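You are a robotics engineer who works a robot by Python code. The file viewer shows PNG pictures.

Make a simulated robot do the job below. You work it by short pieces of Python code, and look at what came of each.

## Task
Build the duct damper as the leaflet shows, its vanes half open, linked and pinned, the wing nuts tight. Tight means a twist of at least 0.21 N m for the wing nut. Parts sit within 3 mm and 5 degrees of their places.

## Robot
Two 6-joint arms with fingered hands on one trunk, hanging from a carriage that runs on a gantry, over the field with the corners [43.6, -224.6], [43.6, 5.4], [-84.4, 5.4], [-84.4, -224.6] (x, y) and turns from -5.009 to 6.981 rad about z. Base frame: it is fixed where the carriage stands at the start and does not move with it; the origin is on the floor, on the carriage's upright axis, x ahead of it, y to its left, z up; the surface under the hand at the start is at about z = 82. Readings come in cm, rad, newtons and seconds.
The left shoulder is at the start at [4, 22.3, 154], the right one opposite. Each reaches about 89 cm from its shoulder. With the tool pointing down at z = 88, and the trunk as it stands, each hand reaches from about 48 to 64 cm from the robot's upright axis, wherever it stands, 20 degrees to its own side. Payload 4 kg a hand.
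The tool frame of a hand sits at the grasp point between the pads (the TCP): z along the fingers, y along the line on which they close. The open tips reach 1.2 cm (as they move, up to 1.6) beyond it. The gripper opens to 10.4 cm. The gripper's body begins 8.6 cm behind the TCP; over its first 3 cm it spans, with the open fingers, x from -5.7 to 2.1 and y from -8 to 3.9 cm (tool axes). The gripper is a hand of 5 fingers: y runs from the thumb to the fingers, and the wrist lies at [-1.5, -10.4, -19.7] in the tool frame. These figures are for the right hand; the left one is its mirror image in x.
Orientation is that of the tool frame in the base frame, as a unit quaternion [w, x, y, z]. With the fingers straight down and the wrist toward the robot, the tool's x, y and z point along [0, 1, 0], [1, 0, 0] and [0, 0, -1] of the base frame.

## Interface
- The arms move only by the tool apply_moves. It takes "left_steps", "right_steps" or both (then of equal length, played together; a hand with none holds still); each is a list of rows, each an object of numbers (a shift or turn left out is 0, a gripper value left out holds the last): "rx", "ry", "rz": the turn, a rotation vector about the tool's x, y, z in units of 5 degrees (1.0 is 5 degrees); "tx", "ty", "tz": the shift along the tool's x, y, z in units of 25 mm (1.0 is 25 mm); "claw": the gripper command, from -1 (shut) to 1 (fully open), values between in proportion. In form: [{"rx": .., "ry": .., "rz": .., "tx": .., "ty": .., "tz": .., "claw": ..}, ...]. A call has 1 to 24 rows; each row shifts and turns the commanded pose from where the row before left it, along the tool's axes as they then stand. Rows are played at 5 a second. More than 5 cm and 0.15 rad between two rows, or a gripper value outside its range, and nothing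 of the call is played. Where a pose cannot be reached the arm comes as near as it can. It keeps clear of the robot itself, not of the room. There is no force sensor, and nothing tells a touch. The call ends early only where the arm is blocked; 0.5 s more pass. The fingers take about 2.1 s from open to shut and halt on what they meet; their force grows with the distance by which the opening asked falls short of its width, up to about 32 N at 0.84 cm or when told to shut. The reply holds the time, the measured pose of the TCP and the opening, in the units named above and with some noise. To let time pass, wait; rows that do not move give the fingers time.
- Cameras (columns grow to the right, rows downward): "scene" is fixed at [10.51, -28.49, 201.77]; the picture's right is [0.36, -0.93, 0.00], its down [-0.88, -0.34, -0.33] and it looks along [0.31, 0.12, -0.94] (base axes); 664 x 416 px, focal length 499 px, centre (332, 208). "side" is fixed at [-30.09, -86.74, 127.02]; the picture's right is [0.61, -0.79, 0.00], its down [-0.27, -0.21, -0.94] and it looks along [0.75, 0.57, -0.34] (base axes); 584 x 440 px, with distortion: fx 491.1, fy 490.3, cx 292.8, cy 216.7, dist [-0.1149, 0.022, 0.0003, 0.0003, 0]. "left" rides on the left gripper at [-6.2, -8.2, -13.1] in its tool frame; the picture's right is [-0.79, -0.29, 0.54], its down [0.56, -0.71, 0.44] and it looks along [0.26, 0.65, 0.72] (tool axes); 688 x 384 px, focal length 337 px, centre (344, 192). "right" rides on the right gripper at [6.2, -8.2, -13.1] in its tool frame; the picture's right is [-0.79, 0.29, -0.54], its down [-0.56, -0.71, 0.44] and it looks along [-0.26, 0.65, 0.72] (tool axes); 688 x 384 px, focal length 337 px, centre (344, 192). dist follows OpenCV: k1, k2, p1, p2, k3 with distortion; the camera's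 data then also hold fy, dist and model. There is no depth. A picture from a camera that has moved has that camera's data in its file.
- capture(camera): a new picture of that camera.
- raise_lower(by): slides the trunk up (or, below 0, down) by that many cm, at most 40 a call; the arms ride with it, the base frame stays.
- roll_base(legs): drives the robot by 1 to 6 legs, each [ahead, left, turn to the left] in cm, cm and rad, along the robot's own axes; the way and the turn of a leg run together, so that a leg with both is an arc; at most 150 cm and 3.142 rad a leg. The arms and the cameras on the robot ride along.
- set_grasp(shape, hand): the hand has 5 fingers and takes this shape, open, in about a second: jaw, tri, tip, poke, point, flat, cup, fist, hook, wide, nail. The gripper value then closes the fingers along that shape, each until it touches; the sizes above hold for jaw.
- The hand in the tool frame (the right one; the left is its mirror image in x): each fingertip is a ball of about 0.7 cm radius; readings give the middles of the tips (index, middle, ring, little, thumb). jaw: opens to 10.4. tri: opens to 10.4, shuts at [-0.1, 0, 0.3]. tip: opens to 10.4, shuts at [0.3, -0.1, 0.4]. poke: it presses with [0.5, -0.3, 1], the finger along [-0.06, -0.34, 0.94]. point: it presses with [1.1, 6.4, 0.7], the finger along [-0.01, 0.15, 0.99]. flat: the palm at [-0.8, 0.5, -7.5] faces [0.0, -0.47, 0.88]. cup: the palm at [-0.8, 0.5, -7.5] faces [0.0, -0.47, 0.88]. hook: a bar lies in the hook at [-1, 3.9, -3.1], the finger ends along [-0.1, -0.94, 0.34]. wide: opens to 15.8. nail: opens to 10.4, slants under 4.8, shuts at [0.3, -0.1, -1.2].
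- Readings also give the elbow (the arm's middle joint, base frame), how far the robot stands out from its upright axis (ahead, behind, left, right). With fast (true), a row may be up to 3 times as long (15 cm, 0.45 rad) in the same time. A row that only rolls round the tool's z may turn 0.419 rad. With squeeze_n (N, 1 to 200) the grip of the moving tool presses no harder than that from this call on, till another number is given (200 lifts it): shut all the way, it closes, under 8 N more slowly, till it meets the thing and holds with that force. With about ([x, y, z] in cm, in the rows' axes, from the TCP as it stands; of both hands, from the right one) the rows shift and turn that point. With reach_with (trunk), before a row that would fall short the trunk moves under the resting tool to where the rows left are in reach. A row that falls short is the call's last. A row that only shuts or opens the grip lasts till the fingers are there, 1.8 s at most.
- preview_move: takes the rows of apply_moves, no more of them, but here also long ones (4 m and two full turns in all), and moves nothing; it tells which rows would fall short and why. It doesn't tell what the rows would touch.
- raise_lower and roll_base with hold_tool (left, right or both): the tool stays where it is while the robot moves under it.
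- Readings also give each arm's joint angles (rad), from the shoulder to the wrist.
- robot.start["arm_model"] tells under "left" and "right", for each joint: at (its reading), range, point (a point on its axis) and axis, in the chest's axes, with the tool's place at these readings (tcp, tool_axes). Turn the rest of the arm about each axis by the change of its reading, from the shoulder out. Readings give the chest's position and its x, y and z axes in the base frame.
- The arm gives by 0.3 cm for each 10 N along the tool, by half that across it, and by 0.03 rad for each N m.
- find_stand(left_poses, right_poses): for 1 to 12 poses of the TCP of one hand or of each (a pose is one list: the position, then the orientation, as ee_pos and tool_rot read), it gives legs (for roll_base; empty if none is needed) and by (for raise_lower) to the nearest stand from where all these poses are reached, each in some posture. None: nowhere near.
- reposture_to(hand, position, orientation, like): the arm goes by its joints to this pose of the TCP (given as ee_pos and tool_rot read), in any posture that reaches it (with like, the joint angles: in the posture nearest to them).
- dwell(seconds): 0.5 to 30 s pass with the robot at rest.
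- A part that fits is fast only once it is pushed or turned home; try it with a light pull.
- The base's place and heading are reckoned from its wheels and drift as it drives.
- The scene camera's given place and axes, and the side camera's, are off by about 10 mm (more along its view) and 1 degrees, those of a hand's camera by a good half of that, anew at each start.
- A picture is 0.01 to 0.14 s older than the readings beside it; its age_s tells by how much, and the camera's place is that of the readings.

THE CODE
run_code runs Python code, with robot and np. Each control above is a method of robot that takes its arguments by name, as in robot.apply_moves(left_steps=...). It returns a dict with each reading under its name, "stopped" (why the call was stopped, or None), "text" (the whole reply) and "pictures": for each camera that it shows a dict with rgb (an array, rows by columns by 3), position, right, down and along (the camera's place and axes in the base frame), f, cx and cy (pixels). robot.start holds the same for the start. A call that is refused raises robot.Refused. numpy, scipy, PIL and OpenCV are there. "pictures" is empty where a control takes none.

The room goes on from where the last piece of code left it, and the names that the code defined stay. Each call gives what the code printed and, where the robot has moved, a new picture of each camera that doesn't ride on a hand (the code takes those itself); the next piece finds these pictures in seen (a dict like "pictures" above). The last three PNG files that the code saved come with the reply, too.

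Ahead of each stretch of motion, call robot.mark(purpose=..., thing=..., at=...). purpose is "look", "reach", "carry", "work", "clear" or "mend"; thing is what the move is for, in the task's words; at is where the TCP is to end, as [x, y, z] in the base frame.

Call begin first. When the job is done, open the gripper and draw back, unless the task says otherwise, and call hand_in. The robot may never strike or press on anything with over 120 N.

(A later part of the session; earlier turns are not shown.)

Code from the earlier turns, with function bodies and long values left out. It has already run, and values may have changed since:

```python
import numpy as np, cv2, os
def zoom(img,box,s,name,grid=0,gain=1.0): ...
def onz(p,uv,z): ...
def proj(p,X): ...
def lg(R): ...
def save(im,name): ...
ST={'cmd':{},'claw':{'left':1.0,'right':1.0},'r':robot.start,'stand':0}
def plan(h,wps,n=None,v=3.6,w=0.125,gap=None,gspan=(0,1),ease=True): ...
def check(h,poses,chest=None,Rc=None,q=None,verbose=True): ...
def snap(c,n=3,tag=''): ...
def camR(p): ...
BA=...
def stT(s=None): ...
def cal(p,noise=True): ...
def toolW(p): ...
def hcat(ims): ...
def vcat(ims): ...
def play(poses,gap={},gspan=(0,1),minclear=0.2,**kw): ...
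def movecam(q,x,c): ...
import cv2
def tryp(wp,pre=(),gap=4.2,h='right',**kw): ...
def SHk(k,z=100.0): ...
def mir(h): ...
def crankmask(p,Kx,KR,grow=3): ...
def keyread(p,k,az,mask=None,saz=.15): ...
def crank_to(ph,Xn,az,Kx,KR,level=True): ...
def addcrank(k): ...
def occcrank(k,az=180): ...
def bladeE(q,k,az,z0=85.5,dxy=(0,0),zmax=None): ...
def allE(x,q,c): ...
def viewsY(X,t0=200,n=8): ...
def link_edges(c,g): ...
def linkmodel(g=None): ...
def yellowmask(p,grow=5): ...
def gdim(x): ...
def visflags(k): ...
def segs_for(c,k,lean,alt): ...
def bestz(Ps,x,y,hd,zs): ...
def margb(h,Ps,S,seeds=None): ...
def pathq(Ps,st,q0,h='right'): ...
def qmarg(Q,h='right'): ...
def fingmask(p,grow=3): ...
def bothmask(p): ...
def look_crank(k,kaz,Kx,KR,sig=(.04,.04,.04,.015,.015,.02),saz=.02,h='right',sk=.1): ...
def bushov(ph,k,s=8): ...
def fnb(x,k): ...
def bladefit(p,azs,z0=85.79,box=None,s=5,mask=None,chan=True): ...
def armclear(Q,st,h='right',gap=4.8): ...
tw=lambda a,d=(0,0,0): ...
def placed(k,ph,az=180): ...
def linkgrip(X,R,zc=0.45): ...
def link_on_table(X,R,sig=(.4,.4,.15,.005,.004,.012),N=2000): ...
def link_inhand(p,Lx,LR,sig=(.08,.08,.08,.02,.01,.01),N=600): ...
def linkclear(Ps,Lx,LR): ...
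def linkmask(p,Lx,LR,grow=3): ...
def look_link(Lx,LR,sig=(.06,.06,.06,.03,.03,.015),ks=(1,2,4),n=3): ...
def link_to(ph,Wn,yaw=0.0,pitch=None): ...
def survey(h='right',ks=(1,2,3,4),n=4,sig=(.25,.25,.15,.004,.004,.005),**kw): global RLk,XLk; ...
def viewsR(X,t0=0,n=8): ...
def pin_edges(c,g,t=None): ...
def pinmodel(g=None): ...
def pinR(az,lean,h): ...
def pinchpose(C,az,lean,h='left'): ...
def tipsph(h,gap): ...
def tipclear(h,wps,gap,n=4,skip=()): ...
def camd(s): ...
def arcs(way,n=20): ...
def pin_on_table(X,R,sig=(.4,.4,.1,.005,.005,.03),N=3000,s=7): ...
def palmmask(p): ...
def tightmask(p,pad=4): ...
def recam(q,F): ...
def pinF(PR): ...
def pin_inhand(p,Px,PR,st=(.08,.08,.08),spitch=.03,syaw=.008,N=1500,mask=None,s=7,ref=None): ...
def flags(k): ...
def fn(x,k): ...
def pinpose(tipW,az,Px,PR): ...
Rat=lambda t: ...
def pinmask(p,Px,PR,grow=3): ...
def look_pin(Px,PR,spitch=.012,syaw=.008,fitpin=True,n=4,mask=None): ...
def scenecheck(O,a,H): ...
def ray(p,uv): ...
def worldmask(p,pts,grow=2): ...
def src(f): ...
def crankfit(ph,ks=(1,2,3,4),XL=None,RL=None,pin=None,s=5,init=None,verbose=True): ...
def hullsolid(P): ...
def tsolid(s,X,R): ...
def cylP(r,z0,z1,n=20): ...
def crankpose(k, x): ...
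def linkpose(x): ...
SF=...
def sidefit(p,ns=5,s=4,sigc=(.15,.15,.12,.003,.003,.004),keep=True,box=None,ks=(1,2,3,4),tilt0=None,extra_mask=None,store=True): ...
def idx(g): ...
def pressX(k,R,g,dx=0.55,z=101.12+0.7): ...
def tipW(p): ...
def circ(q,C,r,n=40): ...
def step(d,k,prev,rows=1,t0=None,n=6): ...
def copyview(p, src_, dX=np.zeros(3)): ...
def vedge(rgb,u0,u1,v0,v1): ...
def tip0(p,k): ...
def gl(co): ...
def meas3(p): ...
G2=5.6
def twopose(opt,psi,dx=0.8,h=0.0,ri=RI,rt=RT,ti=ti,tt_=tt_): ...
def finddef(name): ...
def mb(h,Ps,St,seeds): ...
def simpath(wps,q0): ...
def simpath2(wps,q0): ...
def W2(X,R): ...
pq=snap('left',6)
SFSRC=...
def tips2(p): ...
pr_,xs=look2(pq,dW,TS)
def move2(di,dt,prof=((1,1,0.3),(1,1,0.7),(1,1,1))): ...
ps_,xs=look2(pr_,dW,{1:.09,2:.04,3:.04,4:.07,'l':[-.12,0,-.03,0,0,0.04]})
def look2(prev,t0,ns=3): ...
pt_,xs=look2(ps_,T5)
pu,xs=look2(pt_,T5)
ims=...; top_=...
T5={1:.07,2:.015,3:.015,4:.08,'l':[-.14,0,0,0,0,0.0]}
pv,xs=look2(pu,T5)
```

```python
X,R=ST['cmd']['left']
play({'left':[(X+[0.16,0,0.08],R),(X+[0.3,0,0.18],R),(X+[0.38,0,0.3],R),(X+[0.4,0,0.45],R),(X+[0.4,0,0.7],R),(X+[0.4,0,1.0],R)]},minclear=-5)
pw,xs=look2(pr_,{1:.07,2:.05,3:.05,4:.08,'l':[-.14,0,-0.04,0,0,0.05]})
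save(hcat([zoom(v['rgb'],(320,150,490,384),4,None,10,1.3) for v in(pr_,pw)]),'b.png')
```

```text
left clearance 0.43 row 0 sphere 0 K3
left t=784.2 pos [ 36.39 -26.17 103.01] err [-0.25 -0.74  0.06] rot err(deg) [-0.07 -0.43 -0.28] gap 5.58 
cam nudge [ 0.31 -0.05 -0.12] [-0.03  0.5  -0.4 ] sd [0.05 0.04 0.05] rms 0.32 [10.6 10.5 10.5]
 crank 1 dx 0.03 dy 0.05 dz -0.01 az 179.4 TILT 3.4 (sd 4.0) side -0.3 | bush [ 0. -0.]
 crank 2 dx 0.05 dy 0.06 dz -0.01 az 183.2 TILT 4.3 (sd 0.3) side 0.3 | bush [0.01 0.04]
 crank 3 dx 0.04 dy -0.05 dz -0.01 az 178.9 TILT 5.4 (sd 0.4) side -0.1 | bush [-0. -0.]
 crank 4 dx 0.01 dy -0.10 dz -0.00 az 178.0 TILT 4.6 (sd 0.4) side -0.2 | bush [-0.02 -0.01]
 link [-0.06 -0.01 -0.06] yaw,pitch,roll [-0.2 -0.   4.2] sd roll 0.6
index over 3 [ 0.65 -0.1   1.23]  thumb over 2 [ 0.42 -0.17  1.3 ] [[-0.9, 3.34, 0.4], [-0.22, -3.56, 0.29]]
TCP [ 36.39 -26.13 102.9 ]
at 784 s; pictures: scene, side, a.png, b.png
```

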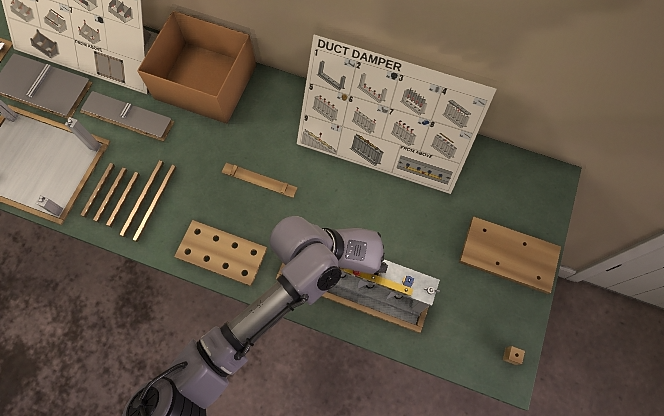

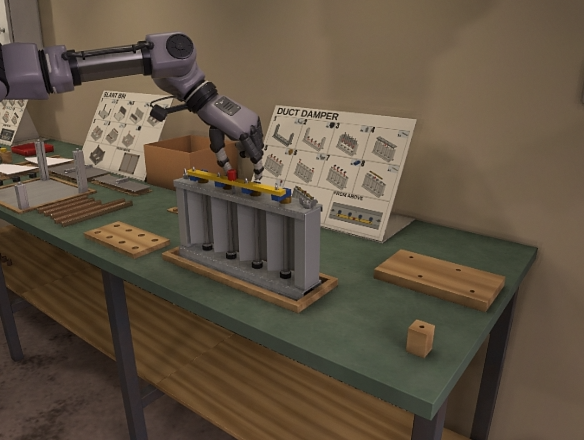

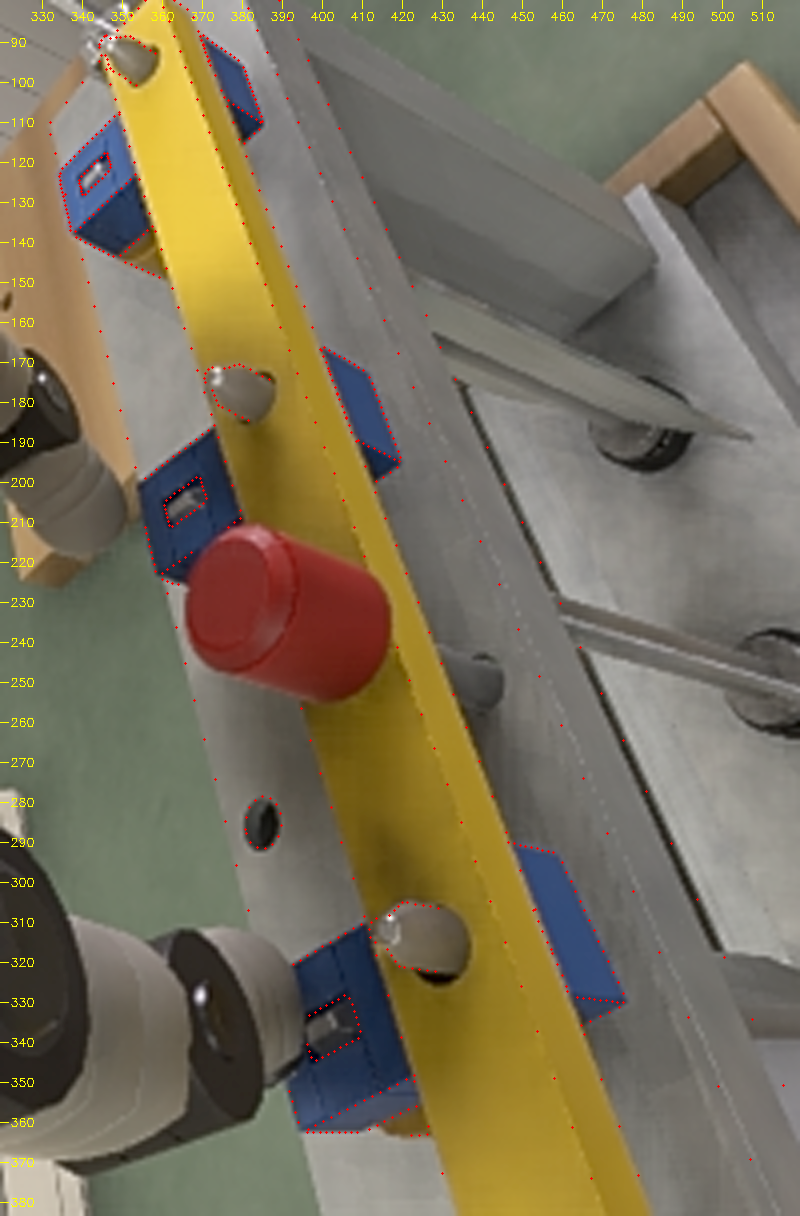

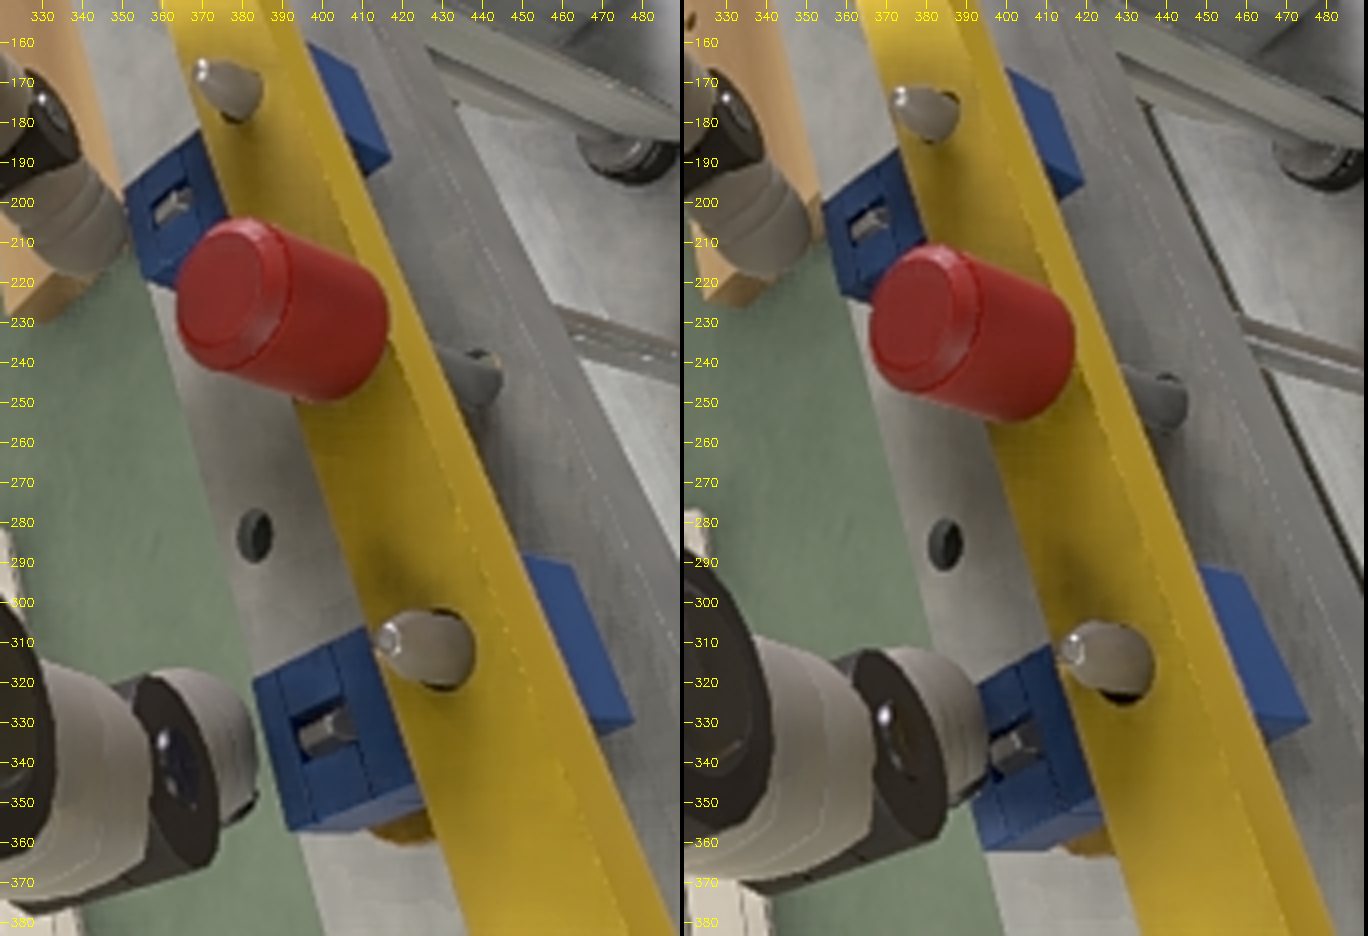

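```python
px_=snap('left',10);BA['view'][px_['id']]=BA['view'][pw['id']].copy()
for it in range(2):
    xs,im=sidefit(px_,ns=2,tilt0={1:.09,2:.08,3:.08,4:.08,'l':[-.1,0,-0.06,0,0,0.07]},box=(320,80,520,384),sigc=(.2,.2,.15,.006,.006,.008))
save(im,'a.png');print(px_['t'],px_['tips'][[0,4]])
ims=[]
for k in(2,3):
    row_=[]
    for v in (pr_,pv,px_):
        u=proj(cal(v),SHk(k,101.1)+[-1.2,0,0]);row_.append(zoom(v['rgb'],(int(u[0])-45,int(u[1])-35,int(u[0])+55,int(u[1])+35),6,None,10,1.5))
    ims.append(hcat(row_))
save(vcat(ims),'c.png')
```

```text
cam nudge [0.13 0.04 0.03] [-0.11  0.34 -0.14] sd [0.05 0.04 0.05] rms 0.31 [10.7 10.7]
 crank 1 dx 0.03 dy 0.05 dz -0.01 az 179.4 TILT 3.4 (sd 4.0) side -0.3 | bush [ 0. -0.]
 crank 2 dx 0.08 dy 0.06 dz -0.01 az 183.0 TILT 4.0 (sd 0.3) side 0.3 | bush [0.01 0.04]
 crank 3 dx 0.06 dy -0.05 dz -0.00 az 178.7 TILT 5.0 (sd 0.4) side 0.1 | bush [-0. -0.]
 crank 4 dx 0.02 dy -0.10 dz -0.00 az 178.1 TILT 4.5 (sd 0.4) side -0.3 | bush [-0.02 -0.01]
 link [-0.03 -0.01 -0.05] yaw,pitch,roll [-0.3 -0.   3.9] sd roll 0.6
cam nudge [0.05 0.01 0.03] [-0.05  0.2  -0.01] sd [0.05 0.04 0.05] rms 0.31 [10.6 10.6]
 crank 1 dx 0.03 dy 0.05 dz -0.01 az 179.4 TILT 3.4 (sd 4.0) side -0.3 | bush [0. 0.]
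 crank 2 dx 0.08 dy 0.06 dz -0.01 az 183.0 TILT 3.7 (sd 0.3) side 0.2 | bush [0.01 0.05]
 crank 3 dx 0.07 dy -0.06 dz -0.00 az 178.7 TILT 4.8 (sd 0.4) side -0.1 | bush [-0.  0.]
 crank 4 dx 0.03 dy -0.12 dz 0.00 az 178.1 TILT 4.4 (sd 0.4) side -0.3 | bush [-0.02 -0.01]
 link [-0.03 -0.02 -0.04] yaw,pitch,roll [-0.3 -0.1  3.7] sd roll 0.6
784.2 [[-0.9   3.34  0.4 ]
 [-0.22 -3.56  0.29]]
at 784 s; pictures: a.png, c.png
```

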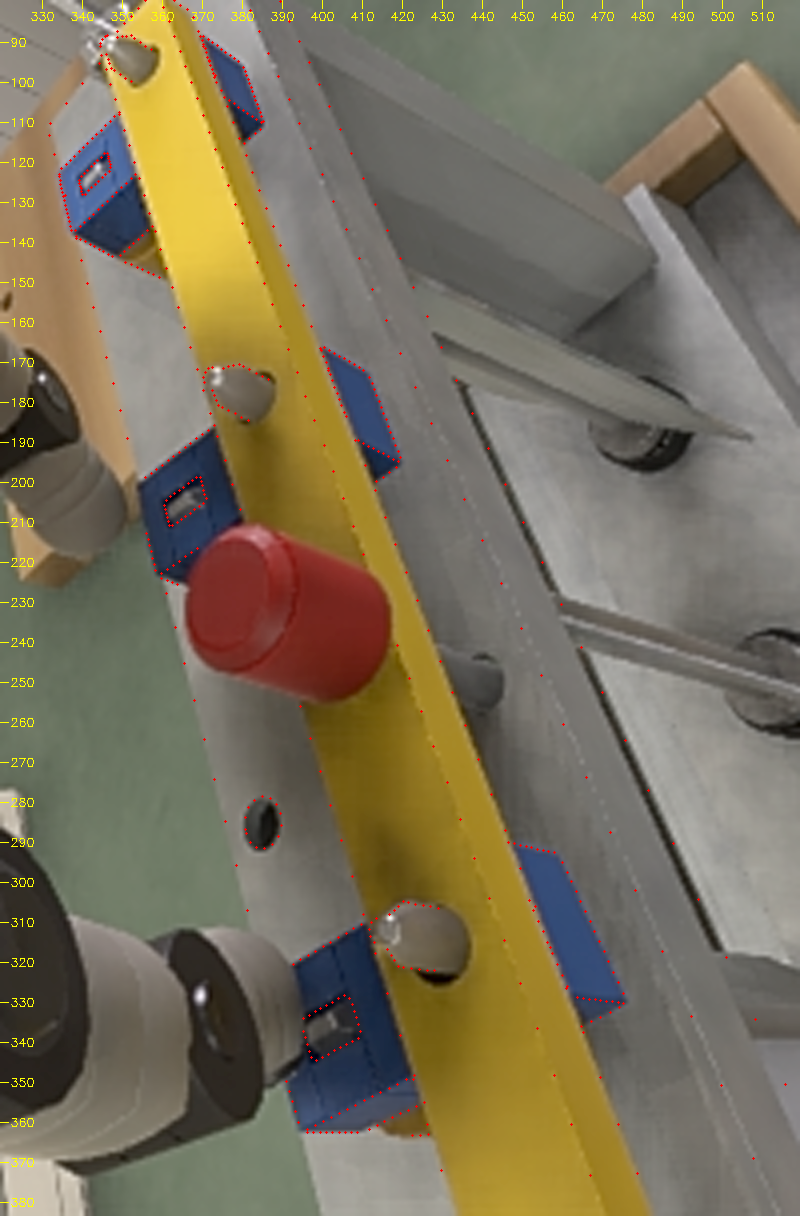

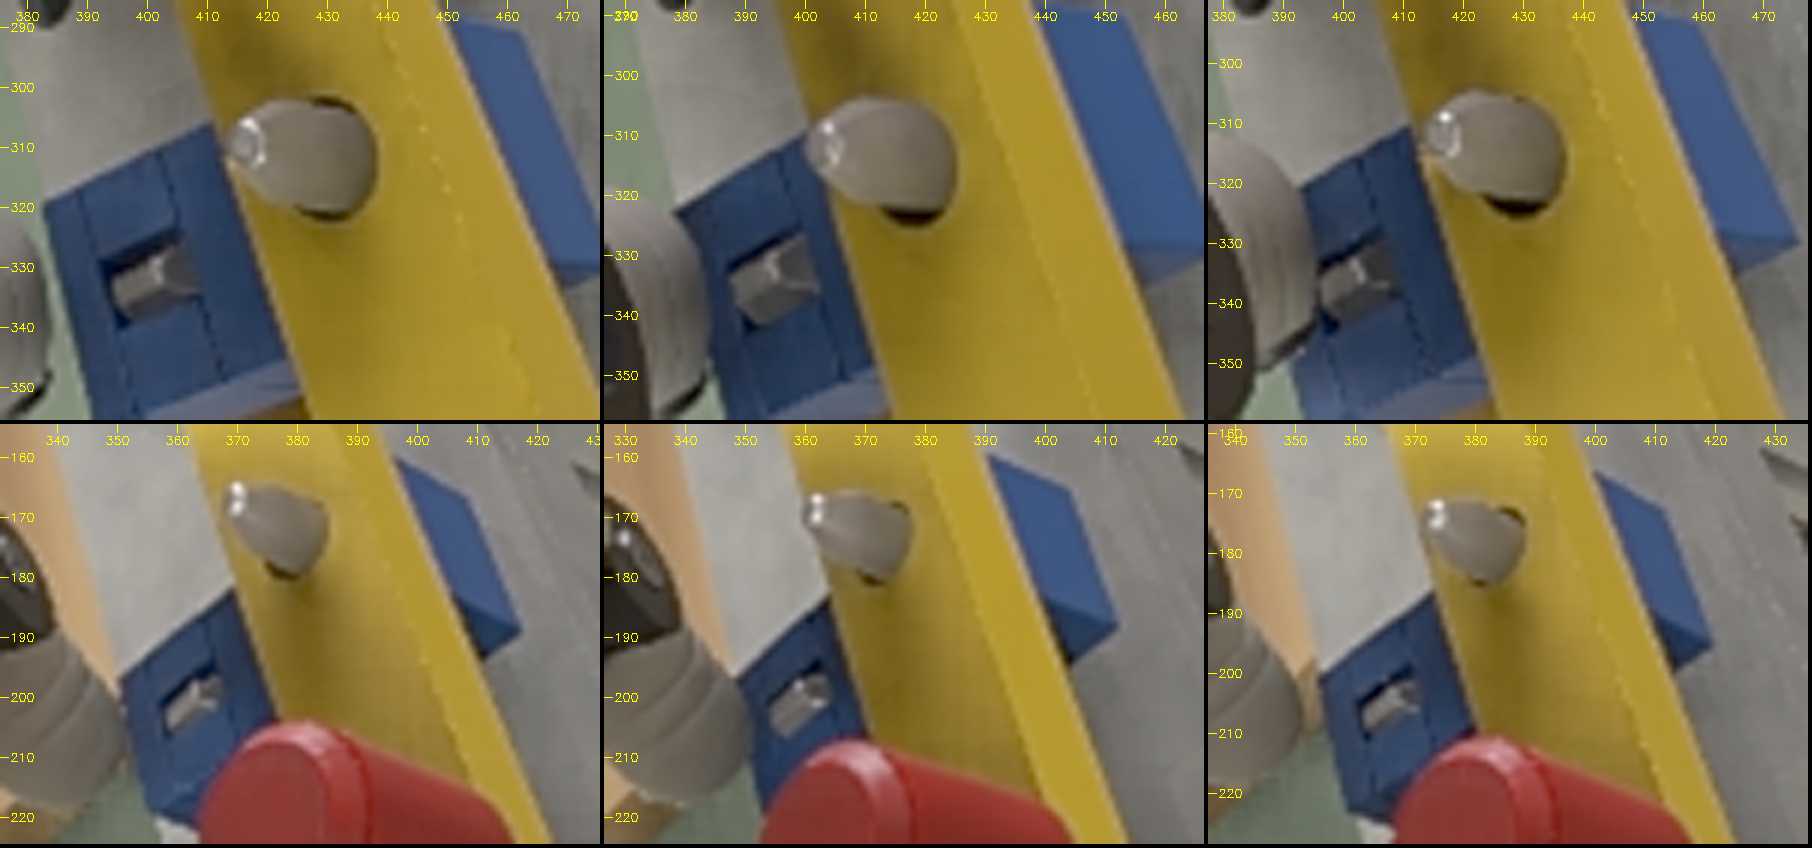

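```python
def track(p1,p2,pts,w=9,sr=16):
    g1=cv2.cvtColor(p1['rgb'].astype(np.uint8),cv2.COLOR_RGB2GRAY);g2=cv2.cvtColor(p2['rgb'].astype(np.uint8),cv2.COLOR_RGB2GRAY)
    g2=np.clip(g2*(g1.mean()/g2.mean()),0,255).astype(np.uint8)
    o,s_,e=cv2.calcOpticalFlowPyrLK(g1,g2,np.float32(pts).reshape(-1,1,2),None,winSize=(21,21),maxLevel=3);return o.reshape(-1,2)
pts=[(500,95),(470,124),(415,38),(401,3+12),(325,228),(316,161),(478,142),(477,186),(516,247),(565,333),(620,363),(504,186),(383,283),(367,59),(178,74),(68,108),(322,283)]
nm_=['nest','nest','block','block','board','boardhole','postfoot','bush4','bush3','bush2','vane2','vane4','hole','chancorner','door','switch','leaf']
zs=[83.6,83.6,82.15,86.7,84.2,84.2,84.46,85.3,85.5,85.5,85.8,85.8,98.95,98.95,None,None,82.2]
uv2=track(pr_,px_,pts);q1=cal(pr_)
BA['view'][px_['id']]=BA['view'][pr_['id']].copy();q2=cal(px_)
Pw_=[]
for u,z in zip(pts,zs):
    if z is None:
        d_=q1['along']+q1['right']*(u[0]-q1['cx'])/q1['f']+q1['down']*(u[1]-q1['cy'])/q1['f'];Pw_.append(q1['position']+d_*(86-q1['position'][0])/d_[0])
    else: Pw_.append(onz(q1,np.array(u,float),z))
Pw_=np.array(Pw_);c_=q2['position'].copy()
from scipy.optimize import least_squares
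f_=lambda x:np.r_[(proj(movecam(q2,x,c_),Pw_)-uv2).ravel(),x[:3]/.3*.3,x[3:]/.01*.3]
o=least_squares(f_,np.zeros(6),loss='soft_l1',f_scale=0.4);print(o.x[:3],np.degrees(o.x[3:]))
for n_,e in zip(nm_,f_(o.x)[:-6].reshape(-1,2)): print(n_,e.round(2),end='; ')
q3=movecam(q2,o.x,c_);q0=cal(px_,noise=False);A_,_=stT(px_['stand']);BA['view'][px_['id']]=np.r_[A_.T@(q3['position']-q0['position']),A_.T@lg(camR(q3)@camR(q0).T)]
print()
xs,im=sidefit(px_,ns=2,tilt0={1:.09,2:.09,3:.09,4:.09,'l':[-.12,0,-0.08,0,0,0.09]},box=(320,80,520,384),sigc=(.02,.02,.02,.0005,.0005,.0005));save(im,'a.png')
```

```text
[-0.32  0.14 -0.25] [-0.21 -0.89 -0.29]
nest [-0.13  0.05]; nest [ 0.3 -0.2]; block [0.61 0.32]; block [-0.24  2.05]; board [2.68 1.66]; boardhole [ 6.84 -1.87]; postfoot [0.14 0.38]; bush4 [ 0.15 -0.04]; bush3 [ 0.98 -0.85]; bush2 [ 1.07 -0.95]; vane2 [-0.29  3.56]; vane4 [-0.48 -0.35]; hole [-0.87 -0.3 ]; chancorner [-0.91  3.61]; door [-12.29  -2.4 ]; switch [-0.98 -1.08]; leaf [2.44 2.46]; 
cam nudge [0.09 0.01 0.02] [-0.01 -0.05  0.06] sd [0.01 0.02 0.01] rms 0.32 [9.5 9.5]
 crank 1 dx 0.03 dy 0.05 dz -0.01 az 179.4 TILT 3.4 (sd 4.0) side -0.3 | bush [ 0. -0.]
 crank 2 dx -0.04 dy 0.04 dz -0.01 az 179.5 TILT 5.4 (sd 0.3) side -0.2 | bush [-0.01 -0.03]
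 crank 3 dx -0.03 dy -0.01 dz -0.00 az 179.1 TILT 7.6 (sd 0.4) side -0.6 | bush [0. 0.]
 crank 4 dx -0.02 dy -0.13 dz 0.01 az 179.0 TILT 7.2 (sd 0.3) side -0.4 | bush [-0.03 -0.02]
 link [-0.21 -0.02 -0.04] yaw,pitch,roll [ 0.1 -0.1  6. ] sd roll 0.5
at 784 s; pictures: a.png
```

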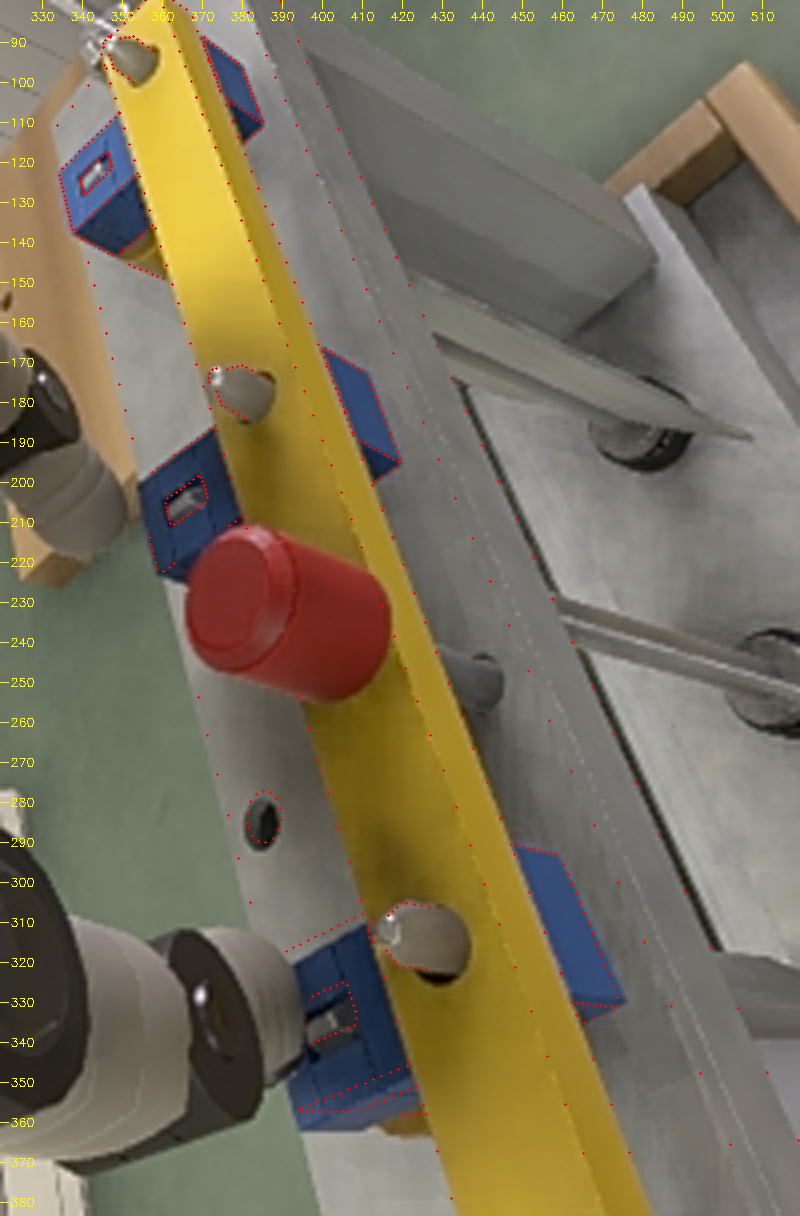

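```python
SFSRC=SFSRC.replace("if c2[2]>101 else []","if 101<c2[2]<106 else []");exec(SFSRC,globals())
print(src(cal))
for v in (pq,pr_,ps_,pt_,pu,pv,pw): print(BA['view'][v['id']][:3].round(2),np.degrees(BA['view'][v['id']][3:]).round(2))
base=np.mean([BA['view'][v['id']] for v in (pq,pr_,ps_,pt_,pu,pv)],0)
for v in (pr_,px_):
    BA['view'][v['id']]=base.copy()
    xs,im=sidefit(v,ns=4,tilt0={1:.09,2:.09,3:.09,4:.09,'l':[-.12,0,-0.08,0,0,0.09]},box=(320,80,520,384),sigc=(.2,.2,.15,.002,.002,.003))
save(im,'a.png')
```

```text
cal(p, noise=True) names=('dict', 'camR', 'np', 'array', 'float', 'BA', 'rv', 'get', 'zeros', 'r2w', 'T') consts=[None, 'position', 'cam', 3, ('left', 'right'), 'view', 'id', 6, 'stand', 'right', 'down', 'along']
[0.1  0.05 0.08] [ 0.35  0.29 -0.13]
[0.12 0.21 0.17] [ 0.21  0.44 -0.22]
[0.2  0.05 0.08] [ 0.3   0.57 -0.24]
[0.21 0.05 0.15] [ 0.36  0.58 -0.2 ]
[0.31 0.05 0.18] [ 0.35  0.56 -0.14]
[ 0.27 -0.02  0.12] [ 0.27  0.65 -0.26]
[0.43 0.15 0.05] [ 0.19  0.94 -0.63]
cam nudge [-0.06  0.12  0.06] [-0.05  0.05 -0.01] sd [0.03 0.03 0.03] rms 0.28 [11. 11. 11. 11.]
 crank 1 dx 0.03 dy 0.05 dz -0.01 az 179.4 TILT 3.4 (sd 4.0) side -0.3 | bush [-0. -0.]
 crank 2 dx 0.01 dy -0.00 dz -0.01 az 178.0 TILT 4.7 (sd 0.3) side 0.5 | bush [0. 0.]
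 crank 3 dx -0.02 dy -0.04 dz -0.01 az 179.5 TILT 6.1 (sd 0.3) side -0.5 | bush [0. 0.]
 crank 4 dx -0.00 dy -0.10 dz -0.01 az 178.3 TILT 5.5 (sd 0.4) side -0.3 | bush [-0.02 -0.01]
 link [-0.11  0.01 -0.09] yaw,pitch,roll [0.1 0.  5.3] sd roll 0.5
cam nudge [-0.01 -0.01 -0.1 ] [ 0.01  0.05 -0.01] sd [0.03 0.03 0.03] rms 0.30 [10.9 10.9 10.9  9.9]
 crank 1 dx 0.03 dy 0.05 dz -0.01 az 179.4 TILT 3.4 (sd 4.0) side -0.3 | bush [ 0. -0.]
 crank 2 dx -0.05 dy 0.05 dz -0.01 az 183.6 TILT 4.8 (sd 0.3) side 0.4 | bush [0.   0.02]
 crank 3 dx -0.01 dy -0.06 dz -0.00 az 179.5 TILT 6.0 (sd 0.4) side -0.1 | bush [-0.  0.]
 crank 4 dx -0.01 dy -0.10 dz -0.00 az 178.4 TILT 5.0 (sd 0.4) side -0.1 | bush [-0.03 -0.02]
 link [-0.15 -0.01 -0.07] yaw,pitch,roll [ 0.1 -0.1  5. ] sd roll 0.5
at 784 s; pictures: a.png
```

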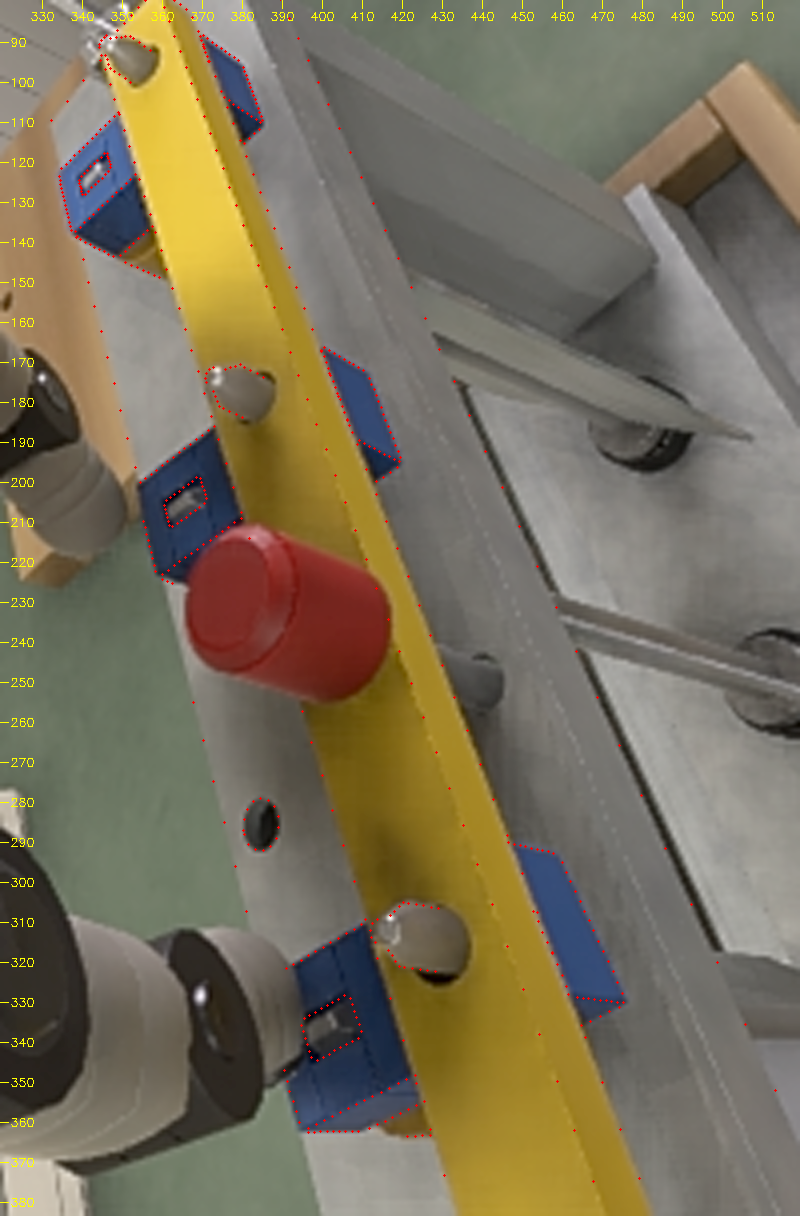

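```python
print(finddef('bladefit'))
for v in (pr_,px_):
    o=bladefit(v,{2:135,3:135,4:135},box=(410,130,660,384),s=3)
    print(type(o), len(o) if hasattr(o,'__len__') else '')
im=o[-1] if isinstance(o,tuple) else o
save(im,'a.png')
```

```text
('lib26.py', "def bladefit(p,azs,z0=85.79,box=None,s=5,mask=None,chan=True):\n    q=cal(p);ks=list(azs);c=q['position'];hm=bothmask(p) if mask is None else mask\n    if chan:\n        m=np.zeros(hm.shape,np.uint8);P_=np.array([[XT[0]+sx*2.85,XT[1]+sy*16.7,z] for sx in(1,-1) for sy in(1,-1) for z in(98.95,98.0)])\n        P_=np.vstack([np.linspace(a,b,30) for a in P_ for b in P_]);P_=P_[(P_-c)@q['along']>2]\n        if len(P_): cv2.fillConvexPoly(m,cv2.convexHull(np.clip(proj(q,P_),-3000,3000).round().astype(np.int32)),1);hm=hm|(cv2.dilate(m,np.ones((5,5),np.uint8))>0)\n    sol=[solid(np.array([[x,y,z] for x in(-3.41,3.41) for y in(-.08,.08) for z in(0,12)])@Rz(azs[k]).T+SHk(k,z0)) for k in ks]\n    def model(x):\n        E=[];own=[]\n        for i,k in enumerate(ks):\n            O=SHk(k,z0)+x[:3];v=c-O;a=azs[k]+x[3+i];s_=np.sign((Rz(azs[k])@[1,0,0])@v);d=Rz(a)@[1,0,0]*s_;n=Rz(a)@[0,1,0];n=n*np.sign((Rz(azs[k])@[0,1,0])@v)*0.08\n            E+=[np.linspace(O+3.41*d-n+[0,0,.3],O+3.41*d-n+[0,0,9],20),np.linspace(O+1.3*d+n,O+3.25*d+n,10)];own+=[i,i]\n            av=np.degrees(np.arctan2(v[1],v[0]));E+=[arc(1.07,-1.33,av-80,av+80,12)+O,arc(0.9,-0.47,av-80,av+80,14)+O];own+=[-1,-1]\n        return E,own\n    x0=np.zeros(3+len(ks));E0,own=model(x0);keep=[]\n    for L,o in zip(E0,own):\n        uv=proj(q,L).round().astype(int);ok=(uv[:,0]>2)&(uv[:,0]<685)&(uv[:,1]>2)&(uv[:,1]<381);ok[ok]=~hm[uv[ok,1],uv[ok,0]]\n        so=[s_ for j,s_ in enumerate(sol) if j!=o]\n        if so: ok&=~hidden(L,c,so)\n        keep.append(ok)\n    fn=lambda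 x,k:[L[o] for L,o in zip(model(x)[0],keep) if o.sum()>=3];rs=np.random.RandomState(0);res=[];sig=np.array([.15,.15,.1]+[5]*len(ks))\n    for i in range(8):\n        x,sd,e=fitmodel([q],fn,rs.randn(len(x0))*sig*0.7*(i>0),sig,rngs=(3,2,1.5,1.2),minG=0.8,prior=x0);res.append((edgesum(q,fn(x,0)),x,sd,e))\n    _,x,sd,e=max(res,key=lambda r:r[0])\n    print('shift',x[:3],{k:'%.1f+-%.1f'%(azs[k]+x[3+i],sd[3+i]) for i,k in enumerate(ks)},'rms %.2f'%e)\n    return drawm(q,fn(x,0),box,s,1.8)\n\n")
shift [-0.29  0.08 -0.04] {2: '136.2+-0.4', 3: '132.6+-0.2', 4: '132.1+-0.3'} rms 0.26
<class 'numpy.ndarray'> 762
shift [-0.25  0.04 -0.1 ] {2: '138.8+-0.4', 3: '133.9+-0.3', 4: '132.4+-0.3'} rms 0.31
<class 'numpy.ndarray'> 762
at 784 s; pictures: a.png
```

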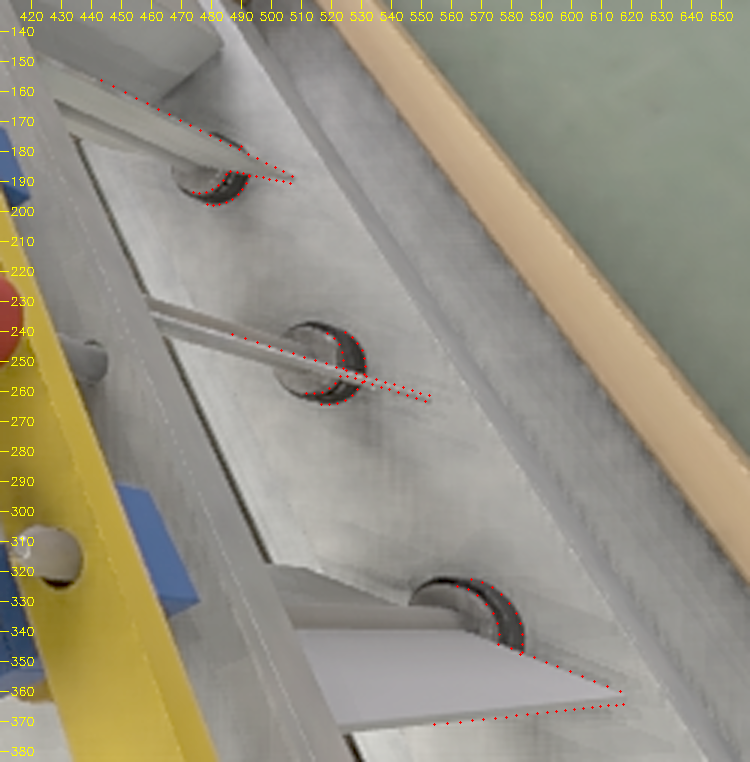

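```python
qx=cal(px_);print(qx['position']);hm=bothmask(px_)
for dW in ([-3,9,6],[-2,10,8],[-4,11,9],[-5,12,11],[-1,9,5]):
    q2=movecam(qx,np.r_[dW,0,0,0],qx['position']);out=[]
    for k in(1,2,3,4):
        for P_ in (SHk(k,101.1)+[0.6,0,0],SHk(k,85.8)+[-2.41,2.41,0]):
            u=proj(q2,P_);ok=3<u[0]<685 and 3<u[1]<381;out.append('%d,%d%s'%(u[0],u[1],'' if ok and not hm[int(u[1]),int(u[0])] else 'X'))
    print(dW,out,'az to vanes',[round(np.degrees(np.arctan2(*(q2['position']-SHk(k))[[1,0]]))) for k in(1,2,3,4)])
    X,R=ST['cmd']['left'];check('left',plan('left',[(X+[0,0,3],R),(X+dW,R)]))
```

```text
[ 24.9  -18.98 112.96]
[-3, 9, 6] ['418,323', '582,347', '389,230', '536,266', '369,163', '501,205', '353,112', '473,157'] az to vanes [158, 137, 125, 117]
left max err 0.11 margins [0.54 0.78 0.86 0.08 0.98 1.11] min|q5| 0.53 max dq 0.44 end [-0.61  1.78  0.    1.51  2.78 -0.53 -1.9 ]
[-2, 10, 8] ['444,304', '596,330', '412,217', '550,255', '389,155', '514,197', '372,107', '486,151'] az to vanes [153, 133, 121, 115]
left max err 0.32 margins [0.61 0.8  0.87 0.16 0.98 1.18] min|q5| 0.58 max dq 0.55 end [-0.55  1.77  0.    1.47  2.7  -0.61 -1.82]
[-4, 11, 9] ['427,302', '571,326', '400,223', '531,257', '380,163', '499,202', '365,118', '474,158'] az to vanes [153, 135, 124, 117]
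left max err 4.25 margins [0.53 0.71 0.84 0.01 0.98 1.09] min|q5| 0.51 max dq 0.86 end [-0.59  1.85  0.    1.47  2.86 -0.56 -1.92]
[-5, 12, 11] ['430,296', '563,320', '405,223', '526,255', '386,168', '497,204', '370,124', '473,162'] az to vanes [151, 135, 125, 118]
left max err 6.86 margins [0.59 0.77 0.82 0.19 0.98 1.25] min|q5| 0.50 max dq 0.93 end [-0.37  1.71  0.    1.56  2.41 -0.61 -1.58]
[-1, 9, 5] ['432,310', '604,338', '398,213', '552,255', '375,144', '513,192', '358,94', '483,143'] az to vanes [155, 133, 121, 114]
left max err 0.00 margins [0.96 1.21 0.88 0.93 0.98 1.61] min|q5| 0.80 max dq 0.16 end [-0.19  1.36  0.    1.54  1.93 -0.8  -1.39]
at 784 s; pictures: none, as the robot has not moved
```

```python
X,R=ST['cmd']['left'];dW=np.array([-1.2,9,5.3])
robot.mark(purpose='clear',thing='cranks',at=[float(v) for v in X+dW])
P3,Q=tryp([(X+[0,0.3,3],R),(X+dW,R)],gap=G2,h='left')
play({'left':P3},minclear=-5)
py=snap('left',10);BA['view'][py['id']]=base.copy()
SF['k'][2][2]=0.04;SF['k'][3][2]=-0.02
xs,im=sidefit(py,ns=4,tilt0={1:.09,2:.09,3:.09,4:.09,'l':[-.12,0,-0.08,0,0,0.09]},box=(340,60,520,384),sigc=(.3,.3,.2,.003,.003,.004));save(im,'a.png')
save(bladefit(py,{1:135,2:138,3:134,4:133},box=(420,100,660,384),s=4),'b.png')
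save(zoom(py['rgb'],(0,0,688,384),2,None,50,1.2),'c.png')
```

```text
left max err 0.01 margins [0.93 1.18 0.89 0.89 0.99 1.6 ] min|q5| 0.77 max dq 0.20 end [-0.22  1.39  0.    1.55  1.97 -0.77 -1.4 ]
5 rows
left clearance 2.79 row 0 sphere 9 P2
left t=785.8 pos [ 35.26 -16.99 108.31] err [-0.18 -0.56  0.06] rot err(deg) [-0.1  -0.32 -0.17] gap 5.57 
cam nudge [0.21 0.05 0.13] [-0.03  0.11  0.  ] sd [0.05 0.04 0.05] rms 0.28 [11.  11.  10.4  8. ]
 crank 1 dx 0.01 dy 0.04 dz -0.01 az 180.5 TILT 6.0 (sd 0.5) side 0.1 | bush [-0.    0.07]
 crank 2 dx -0.04 dy 0.01 dz -0.01 az 183.9 TILT 5.8 (sd 0.4) side -0.5 | bush [-0.01 -0.01]
 crank 3 dx -0.02 dy -0.07 dz -0.00 az 179.1 TILT 6.0 (sd 0.4) side -0.3 | bush [-0.02 -0.03]
 crank 4 dx -0.01 dy -0.08 dz -0.00 az 178.9 TILT 5.5 (sd 0.5) side -0.4 | bush [-0.03 -0.02]
 link [-0.15  0.01 -0.05] yaw,pitch,roll [ 0.2 -0.1  5.6] sd roll 0.7
shift [-0.3   0.06 -0.07] {1: '137.4+-0.4', 2: '137.8+-0.3', 3: '131.9+-0.3', 4: '131.7+-0.4'} rms 0.29
at 786 s; pictures: scene, side, a.png, b.png, c.png
```

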